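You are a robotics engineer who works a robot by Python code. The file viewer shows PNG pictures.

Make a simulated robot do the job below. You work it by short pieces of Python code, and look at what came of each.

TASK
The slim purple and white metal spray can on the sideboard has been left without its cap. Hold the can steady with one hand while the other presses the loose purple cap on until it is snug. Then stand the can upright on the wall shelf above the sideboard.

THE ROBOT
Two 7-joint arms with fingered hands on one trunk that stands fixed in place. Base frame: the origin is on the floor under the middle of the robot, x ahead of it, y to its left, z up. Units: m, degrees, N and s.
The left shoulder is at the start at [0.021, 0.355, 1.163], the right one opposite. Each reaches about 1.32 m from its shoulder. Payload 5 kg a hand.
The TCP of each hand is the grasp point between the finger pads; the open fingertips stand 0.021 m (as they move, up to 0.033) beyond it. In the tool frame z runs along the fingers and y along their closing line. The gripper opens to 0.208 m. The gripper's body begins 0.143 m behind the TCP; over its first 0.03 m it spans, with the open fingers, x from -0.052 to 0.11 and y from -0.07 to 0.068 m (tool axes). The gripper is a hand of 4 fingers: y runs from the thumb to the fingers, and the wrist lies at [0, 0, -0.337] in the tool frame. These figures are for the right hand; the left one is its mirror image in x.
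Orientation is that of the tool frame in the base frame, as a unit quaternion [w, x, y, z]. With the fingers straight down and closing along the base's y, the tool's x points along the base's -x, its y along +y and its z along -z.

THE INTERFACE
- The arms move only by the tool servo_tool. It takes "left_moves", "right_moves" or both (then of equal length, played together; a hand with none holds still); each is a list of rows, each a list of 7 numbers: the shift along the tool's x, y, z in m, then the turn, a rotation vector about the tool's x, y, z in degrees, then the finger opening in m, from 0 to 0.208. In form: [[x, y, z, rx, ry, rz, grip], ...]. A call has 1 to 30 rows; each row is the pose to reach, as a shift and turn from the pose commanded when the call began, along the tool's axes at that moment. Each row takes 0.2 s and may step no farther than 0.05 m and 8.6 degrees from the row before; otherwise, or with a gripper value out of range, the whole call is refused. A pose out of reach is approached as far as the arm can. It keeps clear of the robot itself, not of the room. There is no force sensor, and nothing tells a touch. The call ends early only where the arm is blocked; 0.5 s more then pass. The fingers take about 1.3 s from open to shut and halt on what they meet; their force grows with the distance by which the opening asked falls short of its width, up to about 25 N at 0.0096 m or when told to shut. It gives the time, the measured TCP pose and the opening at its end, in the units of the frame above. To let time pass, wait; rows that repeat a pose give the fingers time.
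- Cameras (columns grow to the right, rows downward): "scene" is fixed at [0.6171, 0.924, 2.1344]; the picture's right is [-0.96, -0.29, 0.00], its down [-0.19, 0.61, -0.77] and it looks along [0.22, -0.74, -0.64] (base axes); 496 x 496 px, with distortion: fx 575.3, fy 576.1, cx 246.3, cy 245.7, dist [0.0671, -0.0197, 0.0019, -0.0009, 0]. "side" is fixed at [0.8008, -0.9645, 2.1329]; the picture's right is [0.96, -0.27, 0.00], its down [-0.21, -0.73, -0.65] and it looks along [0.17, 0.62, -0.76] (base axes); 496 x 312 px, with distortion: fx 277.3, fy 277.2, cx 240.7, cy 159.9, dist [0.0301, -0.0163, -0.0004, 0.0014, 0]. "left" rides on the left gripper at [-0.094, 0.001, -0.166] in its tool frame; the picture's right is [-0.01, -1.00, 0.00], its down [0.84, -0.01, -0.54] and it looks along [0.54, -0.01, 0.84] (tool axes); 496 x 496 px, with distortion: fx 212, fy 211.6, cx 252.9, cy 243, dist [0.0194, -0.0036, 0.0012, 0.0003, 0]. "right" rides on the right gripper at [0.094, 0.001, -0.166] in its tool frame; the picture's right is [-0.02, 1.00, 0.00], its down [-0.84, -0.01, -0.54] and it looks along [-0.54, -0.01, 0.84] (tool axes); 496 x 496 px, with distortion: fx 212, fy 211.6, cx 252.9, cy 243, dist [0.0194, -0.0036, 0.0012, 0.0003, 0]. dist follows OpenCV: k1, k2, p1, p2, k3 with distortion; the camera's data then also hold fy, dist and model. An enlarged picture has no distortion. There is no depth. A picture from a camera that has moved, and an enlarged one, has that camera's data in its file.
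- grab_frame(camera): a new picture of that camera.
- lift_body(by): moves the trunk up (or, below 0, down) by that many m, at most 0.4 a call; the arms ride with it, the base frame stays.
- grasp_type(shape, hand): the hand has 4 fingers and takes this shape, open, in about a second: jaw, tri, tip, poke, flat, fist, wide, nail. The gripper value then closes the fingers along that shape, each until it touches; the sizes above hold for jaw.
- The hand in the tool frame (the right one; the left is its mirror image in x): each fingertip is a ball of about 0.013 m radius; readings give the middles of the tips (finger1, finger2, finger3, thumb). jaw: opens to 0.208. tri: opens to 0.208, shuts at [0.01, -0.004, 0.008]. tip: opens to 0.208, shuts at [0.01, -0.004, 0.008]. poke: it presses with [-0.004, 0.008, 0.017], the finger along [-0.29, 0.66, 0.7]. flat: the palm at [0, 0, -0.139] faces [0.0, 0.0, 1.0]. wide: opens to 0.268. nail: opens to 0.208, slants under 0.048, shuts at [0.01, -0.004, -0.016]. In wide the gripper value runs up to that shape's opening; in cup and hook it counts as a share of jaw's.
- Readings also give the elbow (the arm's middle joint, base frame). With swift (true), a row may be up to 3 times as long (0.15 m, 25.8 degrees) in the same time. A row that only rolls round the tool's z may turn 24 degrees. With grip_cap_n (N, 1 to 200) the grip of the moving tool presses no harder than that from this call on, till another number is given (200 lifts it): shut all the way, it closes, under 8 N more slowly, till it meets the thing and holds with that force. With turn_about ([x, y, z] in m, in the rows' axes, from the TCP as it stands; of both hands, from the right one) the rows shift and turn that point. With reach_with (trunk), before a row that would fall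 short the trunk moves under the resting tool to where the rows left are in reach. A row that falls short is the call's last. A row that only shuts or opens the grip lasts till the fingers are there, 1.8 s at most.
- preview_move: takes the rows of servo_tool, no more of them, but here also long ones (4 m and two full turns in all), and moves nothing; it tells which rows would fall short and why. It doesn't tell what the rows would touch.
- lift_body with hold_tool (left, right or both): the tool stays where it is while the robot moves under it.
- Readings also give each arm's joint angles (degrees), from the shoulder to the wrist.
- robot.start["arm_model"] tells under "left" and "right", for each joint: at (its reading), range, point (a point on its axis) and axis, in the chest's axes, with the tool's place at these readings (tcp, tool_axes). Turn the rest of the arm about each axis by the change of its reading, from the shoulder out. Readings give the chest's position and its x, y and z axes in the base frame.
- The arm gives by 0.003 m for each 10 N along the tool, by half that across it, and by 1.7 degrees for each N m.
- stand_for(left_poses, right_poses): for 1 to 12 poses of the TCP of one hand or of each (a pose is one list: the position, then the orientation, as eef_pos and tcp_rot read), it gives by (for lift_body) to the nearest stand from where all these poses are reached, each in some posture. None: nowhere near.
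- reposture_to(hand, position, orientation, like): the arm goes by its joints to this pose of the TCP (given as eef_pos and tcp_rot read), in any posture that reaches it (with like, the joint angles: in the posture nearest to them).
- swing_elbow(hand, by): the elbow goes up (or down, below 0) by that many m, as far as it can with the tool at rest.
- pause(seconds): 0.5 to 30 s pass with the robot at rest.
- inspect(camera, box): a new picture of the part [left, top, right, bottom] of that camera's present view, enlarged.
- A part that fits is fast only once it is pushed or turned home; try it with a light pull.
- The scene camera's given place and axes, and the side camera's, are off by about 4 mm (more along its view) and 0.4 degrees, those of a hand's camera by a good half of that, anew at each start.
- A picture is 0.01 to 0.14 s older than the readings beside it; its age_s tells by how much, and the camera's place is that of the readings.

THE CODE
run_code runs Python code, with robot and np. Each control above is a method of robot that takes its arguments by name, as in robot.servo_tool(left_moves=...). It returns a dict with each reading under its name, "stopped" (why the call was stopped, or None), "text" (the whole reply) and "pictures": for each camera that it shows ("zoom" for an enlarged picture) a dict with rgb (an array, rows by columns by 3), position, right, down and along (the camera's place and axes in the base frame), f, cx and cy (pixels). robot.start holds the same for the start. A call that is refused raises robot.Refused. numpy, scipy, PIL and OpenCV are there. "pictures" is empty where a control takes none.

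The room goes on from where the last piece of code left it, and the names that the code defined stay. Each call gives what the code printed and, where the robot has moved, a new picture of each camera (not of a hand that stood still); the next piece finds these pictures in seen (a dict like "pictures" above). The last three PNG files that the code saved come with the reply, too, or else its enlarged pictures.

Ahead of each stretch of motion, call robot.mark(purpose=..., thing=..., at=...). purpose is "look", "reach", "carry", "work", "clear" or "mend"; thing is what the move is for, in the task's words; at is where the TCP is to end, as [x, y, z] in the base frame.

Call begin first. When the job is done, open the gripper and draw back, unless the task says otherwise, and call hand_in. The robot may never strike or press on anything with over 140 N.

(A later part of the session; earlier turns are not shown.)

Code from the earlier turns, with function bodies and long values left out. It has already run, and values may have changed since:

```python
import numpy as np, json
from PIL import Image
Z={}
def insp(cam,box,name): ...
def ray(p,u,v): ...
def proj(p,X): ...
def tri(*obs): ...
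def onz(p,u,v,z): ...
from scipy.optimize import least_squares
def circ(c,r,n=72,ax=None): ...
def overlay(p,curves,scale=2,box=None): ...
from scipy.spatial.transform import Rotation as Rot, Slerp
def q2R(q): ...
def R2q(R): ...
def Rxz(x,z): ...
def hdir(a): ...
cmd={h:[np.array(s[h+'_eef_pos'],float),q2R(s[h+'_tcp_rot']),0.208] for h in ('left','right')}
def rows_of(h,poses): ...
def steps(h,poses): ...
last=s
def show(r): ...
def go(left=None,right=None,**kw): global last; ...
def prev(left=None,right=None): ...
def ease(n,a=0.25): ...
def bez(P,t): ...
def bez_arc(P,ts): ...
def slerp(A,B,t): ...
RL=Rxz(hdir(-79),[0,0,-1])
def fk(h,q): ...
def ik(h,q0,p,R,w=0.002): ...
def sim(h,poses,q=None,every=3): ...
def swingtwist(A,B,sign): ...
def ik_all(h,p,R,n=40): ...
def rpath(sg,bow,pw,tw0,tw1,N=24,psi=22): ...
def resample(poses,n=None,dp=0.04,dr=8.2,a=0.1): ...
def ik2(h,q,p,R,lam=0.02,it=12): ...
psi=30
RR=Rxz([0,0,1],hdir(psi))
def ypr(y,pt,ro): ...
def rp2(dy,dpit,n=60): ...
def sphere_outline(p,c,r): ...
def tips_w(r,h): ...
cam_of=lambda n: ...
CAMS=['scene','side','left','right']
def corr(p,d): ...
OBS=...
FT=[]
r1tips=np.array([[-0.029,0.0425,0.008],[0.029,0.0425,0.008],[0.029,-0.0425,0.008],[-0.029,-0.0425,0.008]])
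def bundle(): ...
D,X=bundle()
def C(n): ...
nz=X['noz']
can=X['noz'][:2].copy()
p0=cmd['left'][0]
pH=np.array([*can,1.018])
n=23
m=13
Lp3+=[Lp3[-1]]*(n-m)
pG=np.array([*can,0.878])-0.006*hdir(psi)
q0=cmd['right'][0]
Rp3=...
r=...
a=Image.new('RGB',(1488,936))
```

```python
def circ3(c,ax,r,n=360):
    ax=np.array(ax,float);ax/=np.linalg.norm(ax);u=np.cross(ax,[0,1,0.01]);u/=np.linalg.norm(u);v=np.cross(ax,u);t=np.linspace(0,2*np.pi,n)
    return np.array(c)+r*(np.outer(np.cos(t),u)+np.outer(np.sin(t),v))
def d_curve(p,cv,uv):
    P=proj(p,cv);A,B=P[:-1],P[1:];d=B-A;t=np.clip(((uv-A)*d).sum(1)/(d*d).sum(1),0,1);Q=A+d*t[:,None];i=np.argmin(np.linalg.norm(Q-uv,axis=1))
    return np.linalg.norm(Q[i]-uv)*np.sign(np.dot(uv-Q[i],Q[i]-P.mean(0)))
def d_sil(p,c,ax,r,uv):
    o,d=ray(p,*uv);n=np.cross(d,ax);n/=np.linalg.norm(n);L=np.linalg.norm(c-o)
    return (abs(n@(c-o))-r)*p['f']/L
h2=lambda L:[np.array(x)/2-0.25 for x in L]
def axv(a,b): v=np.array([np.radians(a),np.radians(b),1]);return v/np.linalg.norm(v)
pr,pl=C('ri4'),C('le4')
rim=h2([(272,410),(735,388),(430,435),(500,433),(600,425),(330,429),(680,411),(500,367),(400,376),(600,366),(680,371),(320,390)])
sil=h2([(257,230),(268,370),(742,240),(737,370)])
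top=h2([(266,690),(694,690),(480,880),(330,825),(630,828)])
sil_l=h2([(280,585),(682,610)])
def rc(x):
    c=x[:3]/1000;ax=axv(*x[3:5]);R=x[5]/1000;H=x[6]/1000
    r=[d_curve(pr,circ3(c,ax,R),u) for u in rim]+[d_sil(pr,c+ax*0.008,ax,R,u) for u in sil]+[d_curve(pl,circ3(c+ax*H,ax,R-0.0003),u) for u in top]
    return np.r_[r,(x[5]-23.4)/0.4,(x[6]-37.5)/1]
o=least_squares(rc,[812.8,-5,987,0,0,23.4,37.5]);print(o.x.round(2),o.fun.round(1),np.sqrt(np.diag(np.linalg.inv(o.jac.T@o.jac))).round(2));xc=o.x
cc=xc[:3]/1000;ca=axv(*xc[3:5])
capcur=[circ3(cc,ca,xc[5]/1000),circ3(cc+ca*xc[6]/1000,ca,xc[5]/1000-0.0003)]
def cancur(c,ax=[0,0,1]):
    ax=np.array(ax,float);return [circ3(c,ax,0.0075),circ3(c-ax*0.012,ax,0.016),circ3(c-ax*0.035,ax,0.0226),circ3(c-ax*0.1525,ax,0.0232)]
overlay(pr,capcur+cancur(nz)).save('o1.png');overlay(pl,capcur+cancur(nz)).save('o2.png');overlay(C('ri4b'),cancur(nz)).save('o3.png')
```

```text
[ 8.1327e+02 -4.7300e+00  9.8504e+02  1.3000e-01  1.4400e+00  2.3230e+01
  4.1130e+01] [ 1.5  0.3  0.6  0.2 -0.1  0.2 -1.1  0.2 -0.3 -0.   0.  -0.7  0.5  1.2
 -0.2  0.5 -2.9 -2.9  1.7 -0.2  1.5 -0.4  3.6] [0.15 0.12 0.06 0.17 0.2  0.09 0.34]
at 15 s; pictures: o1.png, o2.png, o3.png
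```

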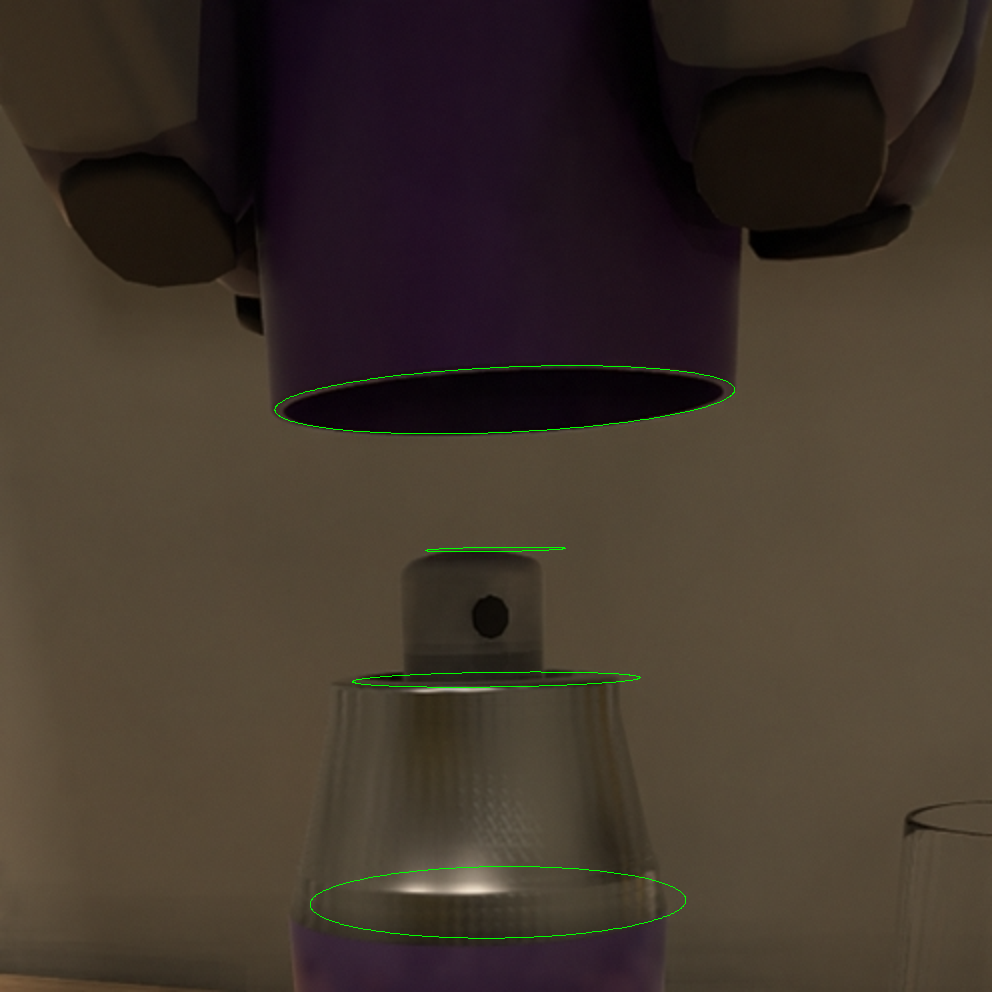

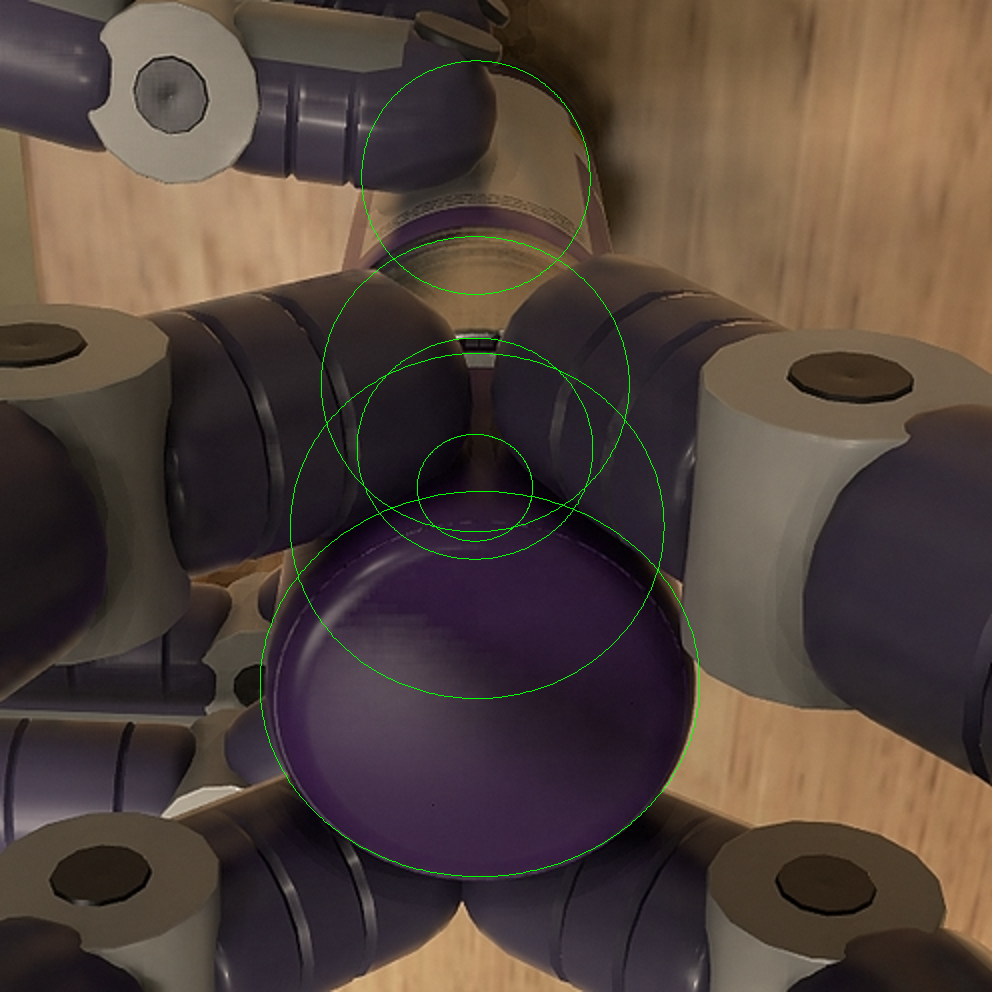

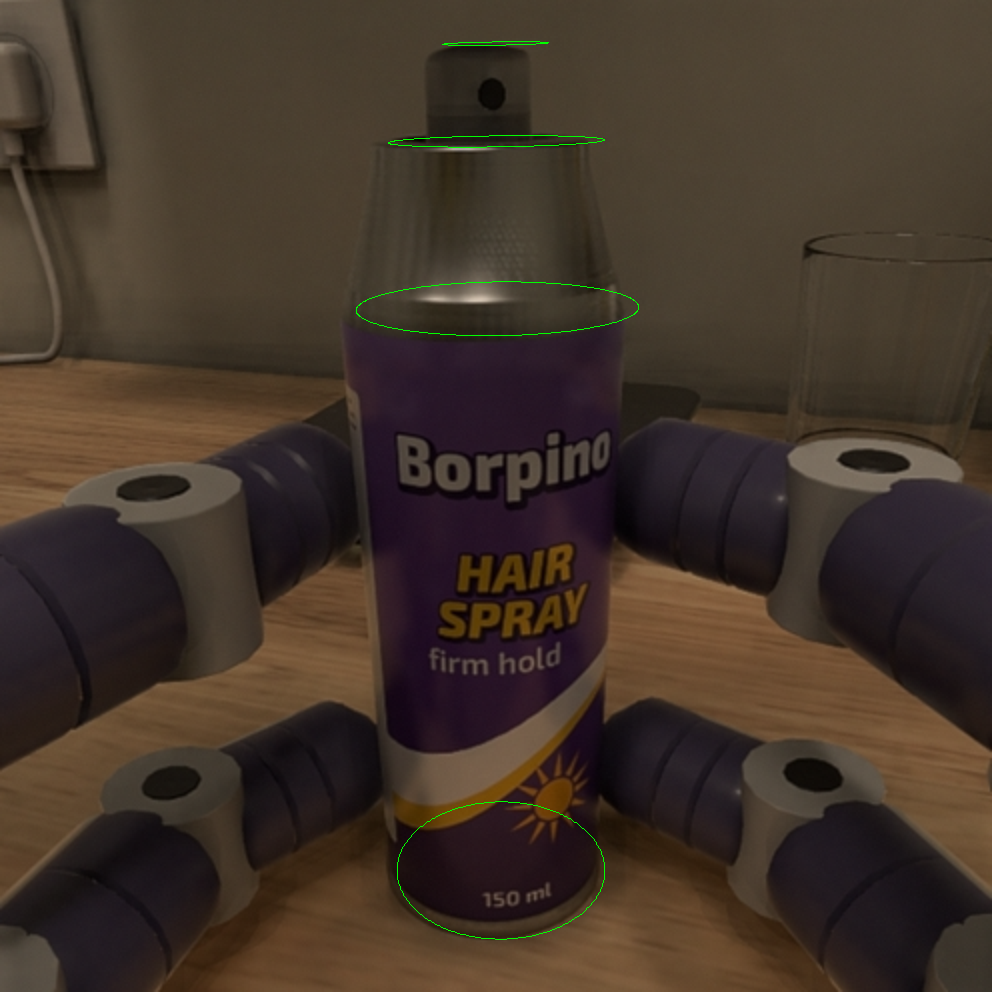

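```python
prb=C('ri4b')
def rk(x):
    c=np.array([x[0],x[1],940])/1000;ax=axv(*x[2:4]);R=x[4]/1000
    r=[d_sil(pr,c,ax,R,u) for u in h2([(293,925),(665,918),(297,985),(663,985)])]
    r+=[d_sil(pr,c+ax*0.028,ax,x[5]/1000,u) for u in h2([(402,600),(542,600)])]
    r+=[d_sil(prb,c-ax*0.1,ax,R,u) for u in h2([(388,850),(600,850),(373,660),(609,660)])]
    r+=[d_sil(pl,c-ax*0.02,ax,R,u) for u in h2([(345,260),(608,250),(358,205),(597,185)])]
    return np.r_[r,(x[4]-22.5)/0.2,x[2]/0.5,x[3]/0.5]
o=least_squares(rk,[812,-2,0,0,22.5,7.5]);xk=o.x;print(xk.round(2),o.fun.round(1))
kc=np.array([xk[0],xk[1],940])/1000;ka=axv(*xk[2:4])
print('offset of cap rim from the can axis (mm)',((cc-(kc+ka*(cc[2]-0.94)))*1000).round(2))
```

```text
[ 8.1252e+02 -1.3900e+00 -2.8000e-01  4.0000e-01  2.2690e+01  7.6600e+00] [ 0.  -0.2  0.8  0.4  0.1 -0.1  2.1  1.4  0.7  1.1 -1.1 -1.3 -1.2  0.1
  1.  -0.6  0.8]
offset of cap rim from the can axis (mm) [ 0.96 -3.66  0.  ]
at 15 s; pictures: none, as the robot has not moved
```

```python
dR=Rot.from_rotvec(np.cross(ca,ka))
p0,R0,_=cmd['left']
arm=p0-cc
tgt=kc+ka*(0.949-0.94)
Lp4=[]
for t in ease(8,0.3):
    u=min(1,t/0.35)
    c=np.r_[cc[:2]+(tgt[:2]-cc[:2])*u,cc[2]+(tgt[2]-cc[2])*t];Rr=Rot.from_rotvec(dR.as_rotvec()*u)
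    Lp4.append((c+Rr.apply(arm),Rr*R0,0.0))
r=prev(Lp4)
robot.mark(purpose='carry',thing='the purple cap onto the spray can',at=[float(x) for x in Lp4[-1][0]])
r=go(Lp4)
p=insp('right',[185,50,325,210],'ri5');insp('left',[200,130,310,270],'le5')
c5=tgt;cur5=[circ3(c5,ka,0.0233),circ3(c5+ka*0.039,ka,0.023),circ3(kc-ka*0.0025,ka,0.0227)]
overlay(C('ri5'),cur5).save('o1.png');overlay(C('le5'),cur5).save('o2.png')
```

```text
L steps (np.float64(0.0064412835745222), np.float64(0.5509857212831143))
every row is in reach
left fingertips at the last pose, as now bent (base frame): [[0.794, 0.025, 0.976], [0.806, -0.032, 0.975], [0.828, -0.028, 0.976], [0.82, 0.032, 0.976]]
left [ 0.8119 -0.0014  0.9818] err [ 0.2 -0.3 -0.2] rot err [-0.11  0.09 -0.05] gap 0.0064
   tips [[-0.0288, 0.0133, 0.0061], [0.029, 0.0115, 0.0072], [0.0286, -0.0106, 0.0062], [-0.0312, -0.014, 0.0068]] 
   q [117.7, 0.4, -121.8, 61.1, -51.0, 79.8, 60.1] elbow [0.4808, 0.3278, 1.3818]
right [ 0.8081 -0.007   0.8774] err [ 0.5 -0.1 -0.6] rot err [-0.01  0.33  0.08] gap 0.0476
   tips [[0.0289, 0.0317, 0.0077], [-0.0287, 0.0336, 0.0075], [-0.0296, -0.034, 0.0071], [0.029, -0.0349, 0.0074]] 
   q [75.5, 34.2, -108.1, 113.7, -34.8, -57.1, -158.0] elbow [0.4417, -0.6111, 1.0426]
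t 16.4 stopped None chest [0.002, 0.0001, 1.1639]
ri5 (496, 496, 3) {'position': array([ 0.665 , -0.0909,  0.9722]), 'right': array([ 0.5016, -0.8649, -0.0173]), 'down': array([-0.4763, -0.2595, -0.8402]), 'along': array([ 0.7221,  0.4297, -0.5422]), 'f': 664.1, 'cx': 241.4, 'cy': 599.4, 'age_s': 0.035}
le5 (496, 496, 3) {'position': array([0.7906, 0.0887, 1.1489]), 'right': array([0.9784, 0.2062, 0.0094]), 'down': array([ 0.1702, -0.8321,  0.528 ]), 'along': array([ 0.1167, -0.515 , -0.8492]), 'f': 751.8, 'cx': 240.6, 'cy': 399.9, 'age_s': 0.029}
at 16 s; pictures: scene, right, left, side, le5.png, o1.png, o2.png
```

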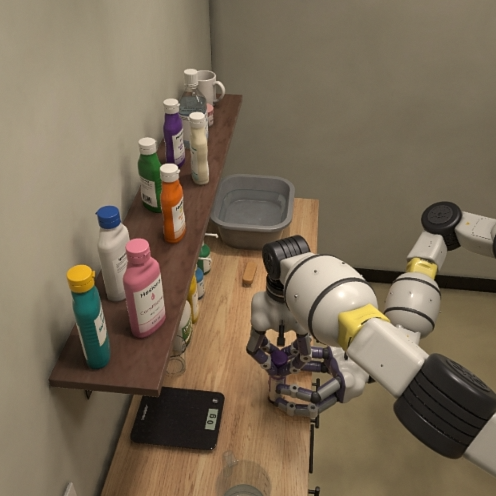

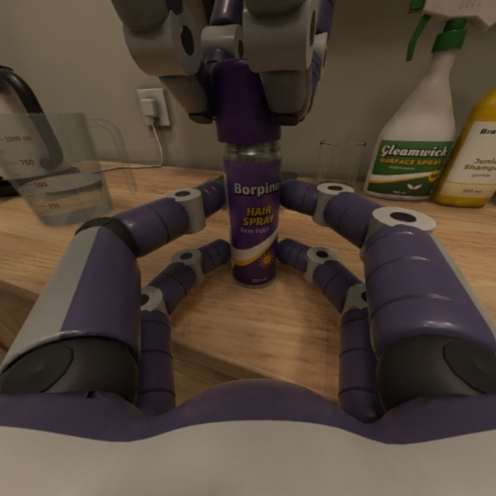

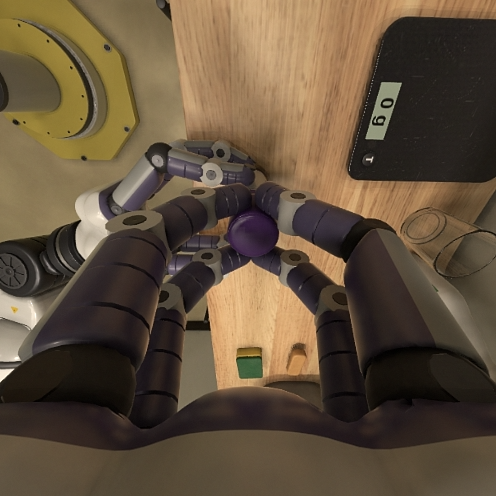

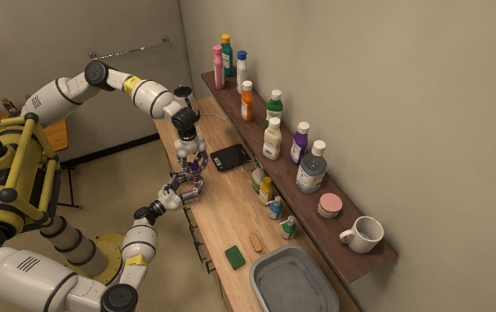

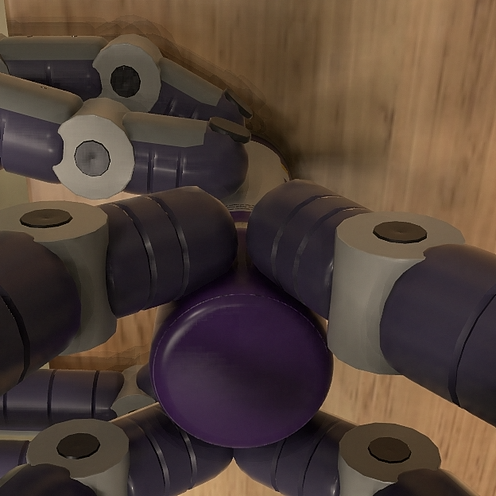

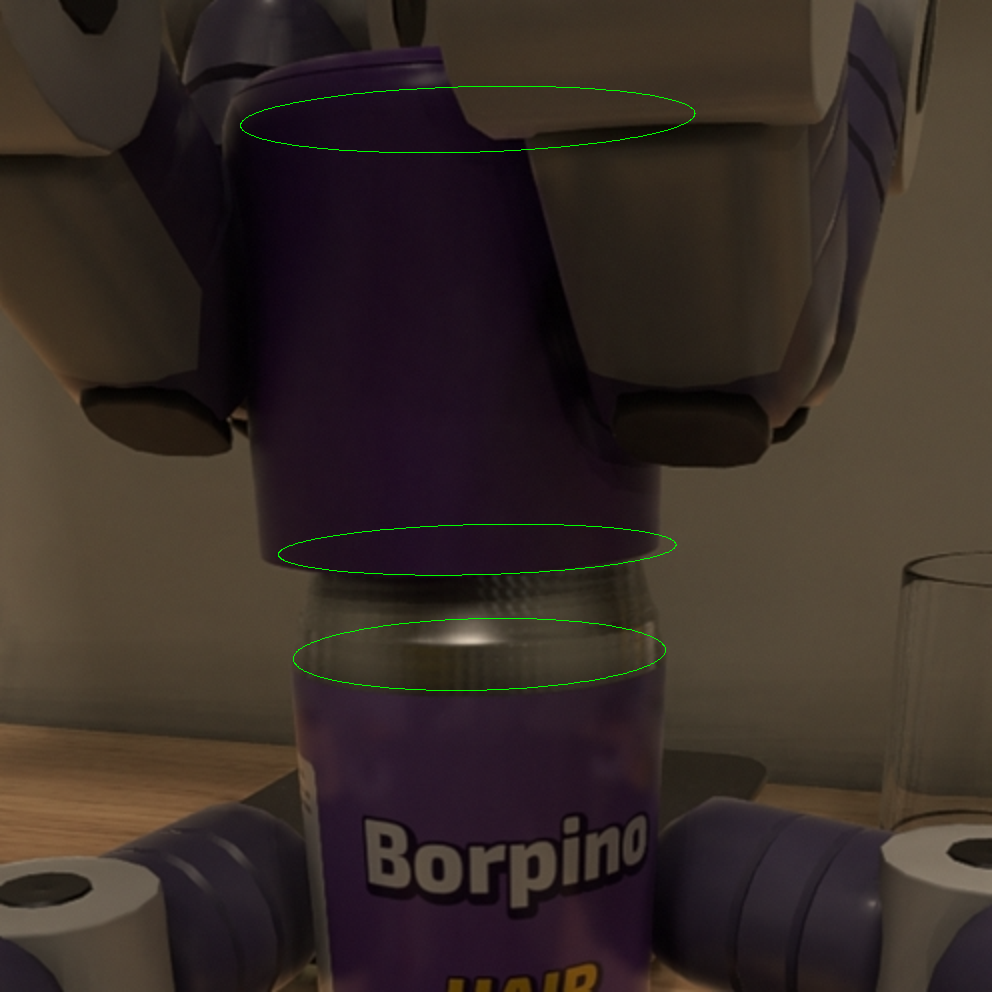

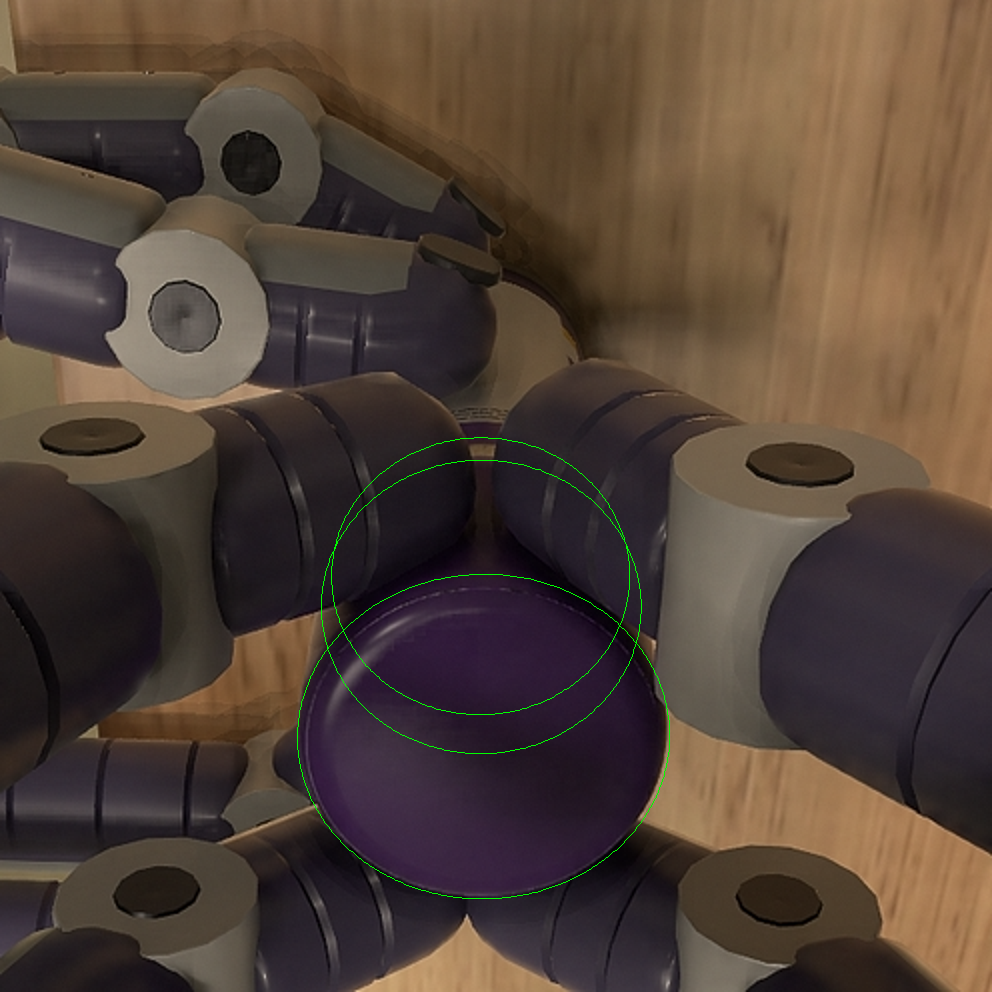

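```python
p0,R0,_=cmd['left']
sh=0.0018*hdir(-75)
dz=[0.001,0.003,0.0055,0.008,0.0105,0.013,0.015,0.017,0.018]
Lp5=[(p0+sh*min(1,(i+1)/2)-ka*d,R0,0.0) for i,d in enumerate(dz)]
robot.mark(purpose='work',thing='press the purple cap onto the spray can',at=[float(x) for x in Lp5[-1][0]])
r=go(Lp5)
p=insp('right',[185,50,325,210],'ri6');insp('left',[200,130,310,270],'le6')
c6=kc-ka*0.0025;cur6=[circ3(c6,ka,0.0233),circ3(c6+ka*0.042,ka,0.023)]
overlay(C('ri6'),cur6).save('o1.png');overlay(C('le6'),cur6).save('o2.png')
```

```text
left [ 0.8118 -0.0034  0.9738] err [-0.5 -0.4  9.8] rot err [-0.1  -0.07  0.03] gap 0.0066
   tips [[-0.0288, 0.0133, 0.0061], [0.029, 0.0115, 0.0072], [0.0286, -0.0106, 0.0062], [-0.0312, -0.014, 0.0068]] 
   q [117.1, 0.1, -121.9, 61.0, -51.4, 79.4, 60.3] elbow [0.4818, 0.3264, 1.3751]
right [ 0.8081 -0.0071  0.8773] err [ 0.5 -0.2 -0.7] rot err [ 0.02  0.26 -0.1 ] gap 0.0476
   tips [[0.0289, 0.0317, 0.0077], [-0.0287, 0.0336, 0.0075], [-0.0296, -0.034, 0.0071], [0.029, -0.0349, 0.0074]] 
   q [75.5, 34.1, -108.1, 113.6, -34.8, -57.0, -157.9] elbow [0.4448, -0.6118, 1.0386]
t 18.3 stopped None chest [-0.0, -0.001, 1.1641]
ri6 (496, 496, 3) {'position': array([ 0.6649, -0.0908,  0.9722]), 'right': array([ 0.501 , -0.8652, -0.017 ]), 'down': array([-0.4765, -0.2594, -0.8401]), 'along': array([ 0.7224,  0.429 , -0.5423]), 'f': 664.1, 'cx': 241.4, 'cy': 599.4, 'age_s': 0.042}
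le6 (496, 496, 3) {'position': array([0.7917, 0.0856, 1.1409]), 'right': array([0.9786, 0.2054, 0.0122]), 'down': array([ 0.1685, -0.8338,  0.5257]), 'along': array([ 0.1181, -0.5125, -0.8505]), 'f': 751.8, 'cx': 240.6, 'cy': 399.9, 'age_s': 0.037}
at 18 s; pictures: scene, right, left, side, le6.png, o1.png, o2.png
```

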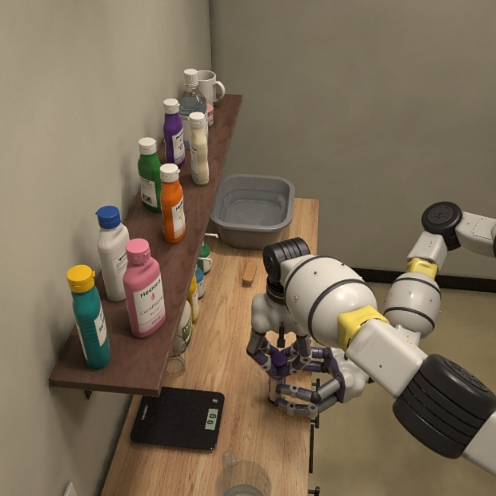

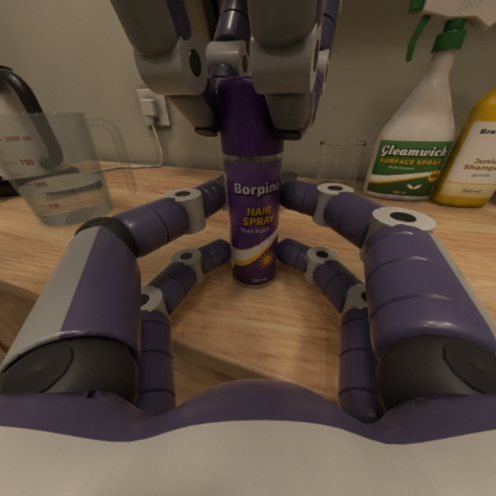

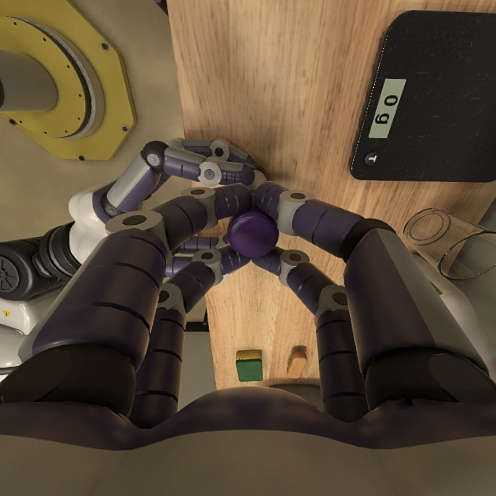

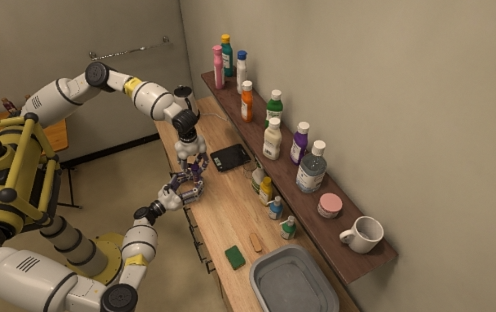

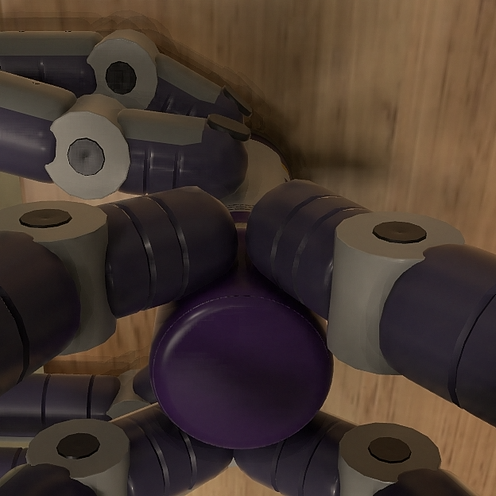

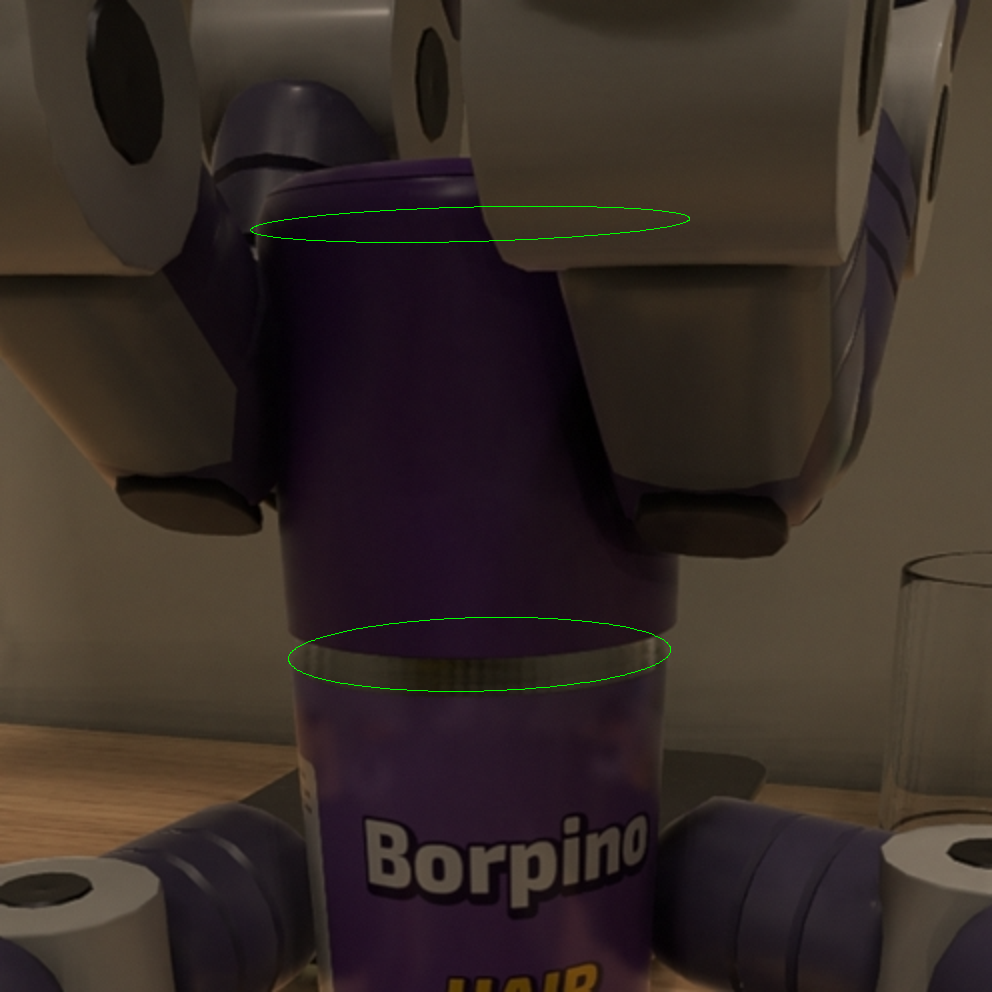

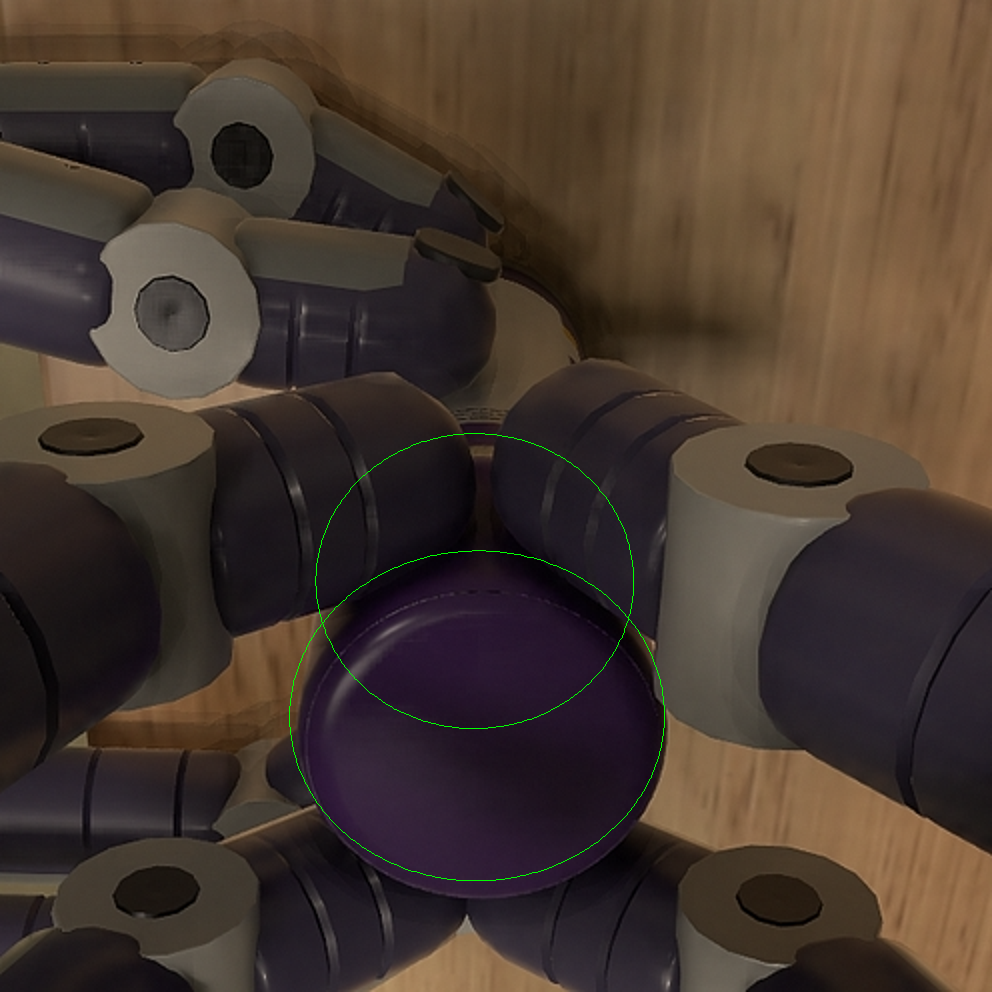

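```python
p=insp('right',[210,115,295,200],'ri6z')
a=np.clip((p['rgb']/255.)**0.6*255*1.2,0,255).astype(np.uint8);Image.fromarray(a).resize((992,992),Image.BICUBIC).save('o1.png')
a=np.clip((Z['ri4']['rgb']/255.)**0.6*255*1.2,0,255).astype(np.uint8);Image.fromarray(a).crop((110,250,370,496)).resize((1040,984),Image.BICUBIC).save('o2.png')
a=np.clip((Z['ri3']['rgb']/255.)**0.6*255*1.2,0,255).astype(np.uint8);Image.fromarray(a).crop((240,10,410,180)).resize((1020,1020),Image.BICUBIC).save('o3.png')
```

```text
ri6z (496, 496, 3) {'position': array([ 0.6649, -0.0908,  0.9722]), 'right': array([ 0.501 , -0.8652, -0.017 ]), 'down': array([-0.4765, -0.2594, -0.8401]), 'along': array([ 0.7224,  0.429 , -0.5423]), 'f': 1239.1, 'cx': 250.2, 'cy': 746.9, 'age_s': 0.042}
at 18 s; pictures: o1.png, o2.png, o3.png
```

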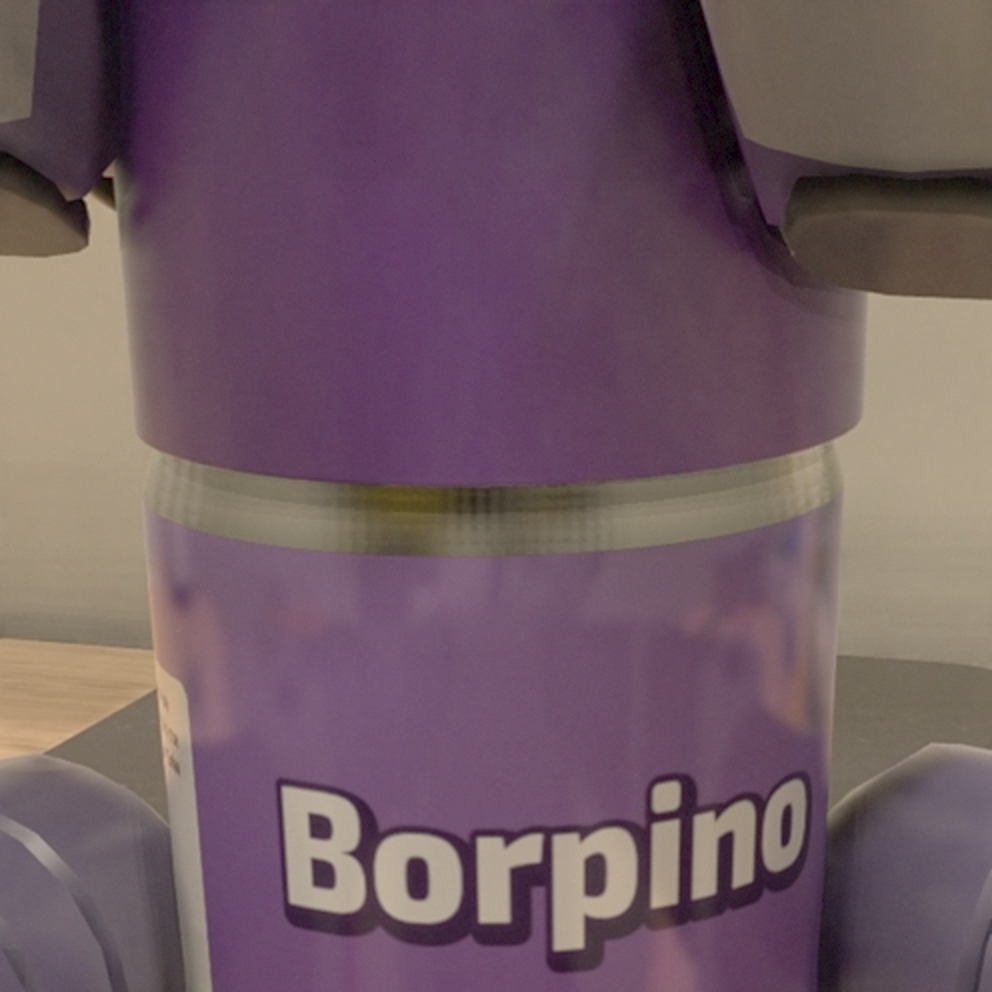

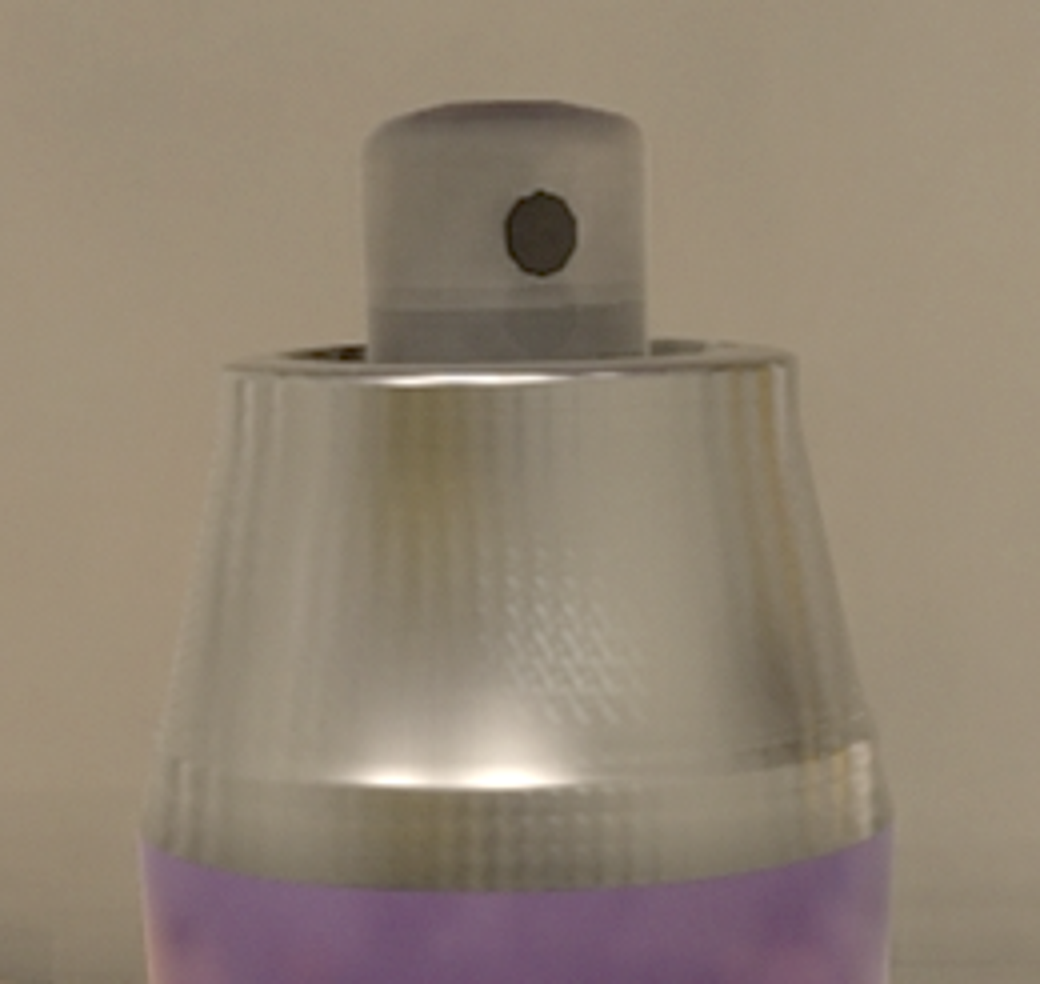

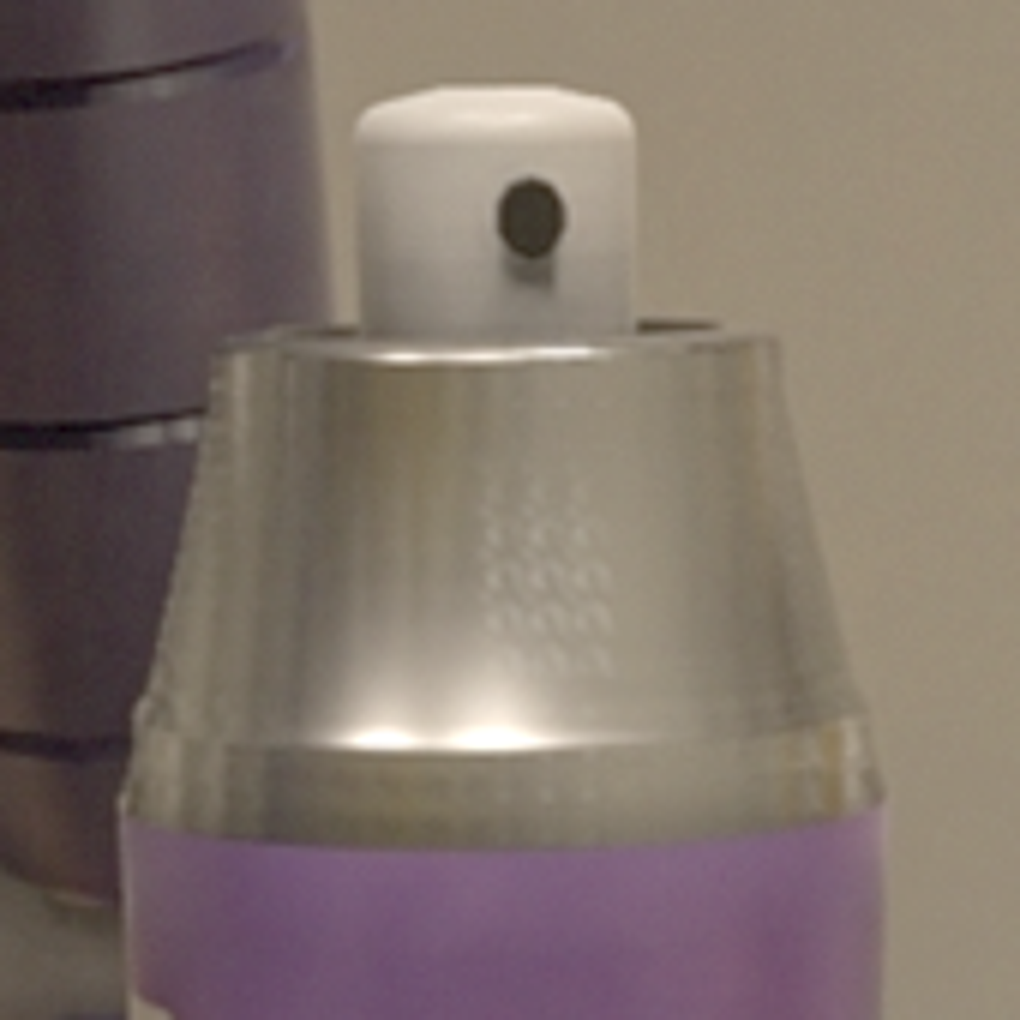

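```python
p0,R0,_=cmd['left']
Lp6=[(p0-ka*d,R0,0.0) for d in (0.002,0.004,0.006)]
robot.mark(purpose='work',thing='press the purple cap home',at=[float(x) for x in Lp6[-1][0]])
r=go(Lp6)
def bright(p,fn,size=(992,992)):
    a=np.clip((p['rgb']/255.)**0.6*255*1.2,0,255).astype(np.uint8);Image.fromarray(a).resize(size,Image.BICUBIC).save(fn)
p=insp('right',[210,115,295,200],'ri7z');p2=insp('right',[185,50,325,210],'ri7')
bright(p,'o1.png');overlay(C('ri7'),cur6).save('o2.png')
```

```text
left [ 0.8128 -0.004   0.974 ] err [ 0.5 -1.  16. ] rot err [-0.24 -0.25  0.02] gap 0.0066
   tips [[-0.0291, 0.0131, 0.0063], [0.029, 0.0115, 0.0072], [0.0286, -0.0106, 0.0062], [-0.0312, -0.014, 0.0068]] 
   q [117.1, 0.1, -121.9, 61.2, -51.6, 79.1, 60.4] elbow [0.4813, 0.3258, 1.3771]
right [ 0.808  -0.0071  0.8773] err [ 0.4 -0.2 -0.7] rot err [-0.01  0.33  0.08] gap 0.0477
   tips [[0.0295, 0.0333, 0.0068], [-0.0287, 0.0336, 0.0075], [-0.0296, -0.034, 0.0071], [0.029, -0.0349, 0.0074]] 
   q [75.5, 34.2, -108.1, 113.5, -34.8, -57.0, -157.9] elbow [0.4448, -0.6118, 1.0386]
t 19.2 stopped None chest [-0.0005, -0.0009, 1.1641]
ri7z (496, 496, 3) {'position': array([ 0.6649, -0.091 ,  0.9722]), 'right': array([ 0.5015, -0.8649, -0.0174]), 'down': array([-0.4765, -0.2594, -0.8401]), 'along': array([ 0.7221,  0.4296, -0.5423]), 'f': 1239.1, 'cx': 250.2, 'cy': 746.9, 'age_s': 0.046}
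ri7 (496, 496, 3) {'position': array([ 0.6649, -0.091 ,  0.9722]), 'right': array([ 0.5015, -0.8649, -0.0174]), 'down': array([-0.4765, -0.2594, -0.8401]), 'along': array([ 0.7221,  0.4296, -0.5423]), 'f': 664.1, 'cx': 241.4, 'cy': 599.4, 'age_s': 0.046}
at 19 s; pictures: scene, right, side, ri7.png, o1.png, o2.png
```

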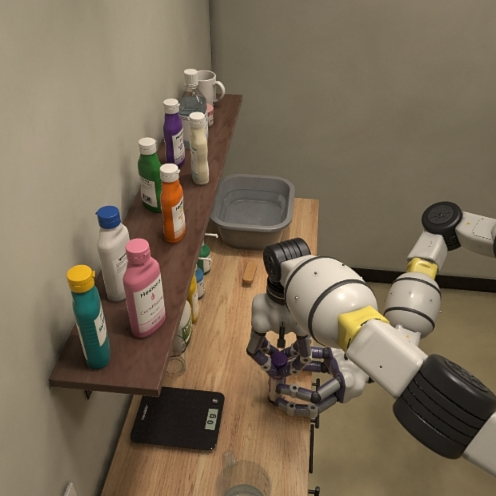

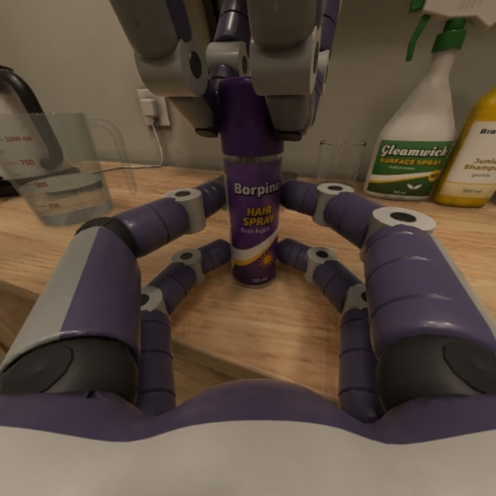

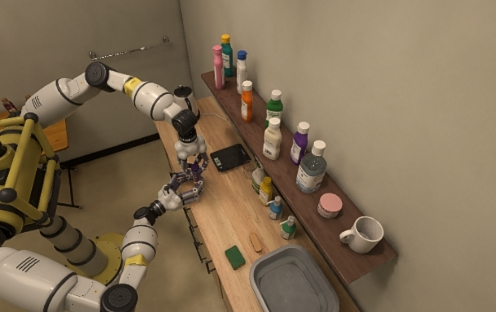

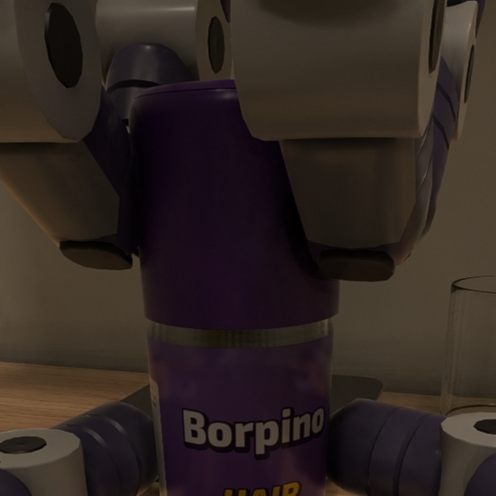

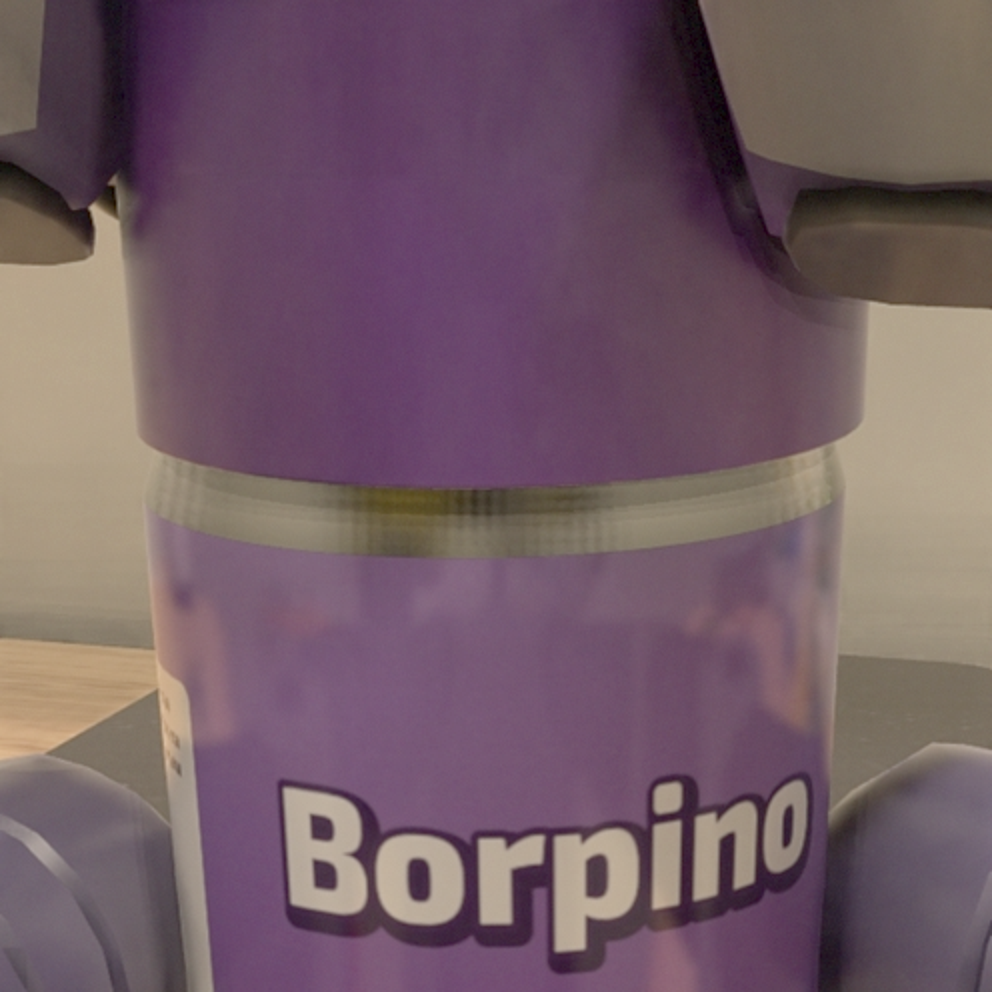

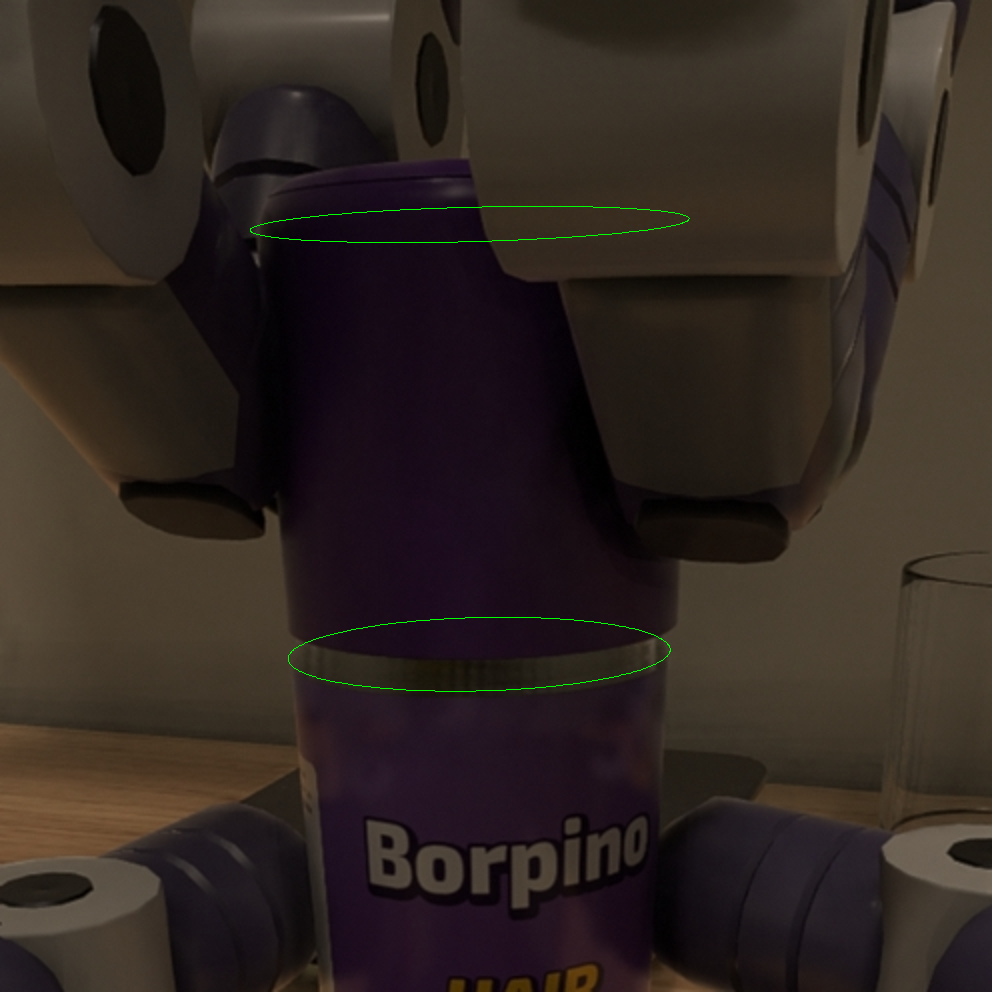

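```python
p0,R0,_=cmd['left'];print(p0)
up=0.9760-p0[2]
Lp7=[(p0+ka*up*t,R0,0.0) for t in (0.3,0.6,0.85,1.0)]
robot.mark(purpose='work',thing='try the purple cap with a light pull',at=[float(x) for x in Lp7[-1][0]])
r=go(Lp7)
p=insp('right',[210,115,295,200],'ri8z');p2=insp('right',[150,90,360,300],'ri8b')
bright(p,'o1.png');bright(p2,'o2.png')
```

```text
[ 0.81232993 -0.00302924  0.9579607 ]
left [ 0.8127 -0.002   0.9752] err [ 0.5  0.9 -0.8] rot err [-0.19  0.   -0.05] gap 0.0062
   tips [[-0.029, 0.0128, 0.006], [0.029, 0.0115, 0.0072], [0.0286, -0.0106, 0.0062], [-0.0312, -0.014, 0.0068]] 
   q [117.1, 0.2, -121.7, 60.9, -51.5, 79.6, 60.2] elbow [0.4827, 0.3256, 1.3774]
right [ 0.8083 -0.0067  0.8777] err [ 0.7  0.2 -0.3] rot err [-0.1   0.39  0.18] gap 0.0477
   tips [[0.0291, 0.0328, 0.0076], [-0.0287, 0.0336, 0.0075], [-0.0296, -0.034, 0.0071], [0.029, -0.0349, 0.0074]] 
   q [75.6, 34.2, -108.1, 113.7, -34.7, -56.9, -158.0] elbow [0.447, -0.615, 1.0399]
t 20.3 stopped None chest [0.0004, 0.0004, 1.1644]
ri8z (496, 496, 3) {'position': array([ 0.6655, -0.0916,  0.9729]), 'right': array([ 0.502 , -0.8647, -0.0167]), 'down': array([-0.4766, -0.2605, -0.8397]), 'along': array([ 0.7217,  0.4295, -0.5429]), 'f': 1239.1, 'cx': 250.2, 'cy': 746.9, 'age_s': 0.051}
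ri8b (496, 496, 3) {'position': array([ 0.6655, -0.0916,  0.9729]), 'right': array([ 0.502 , -0.8647, -0.0167]), 'down': array([-0.4766, -0.2605, -0.8397]), 'along': array([ 0.7217,  0.4295, -0.5429]), 'f': 502.4, 'cx': 243.0, 'cy': 360.8, 'age_s': 0.051}
at 20 s; pictures: scene, right, side, ri8b.png, o1.png, o2.png
```

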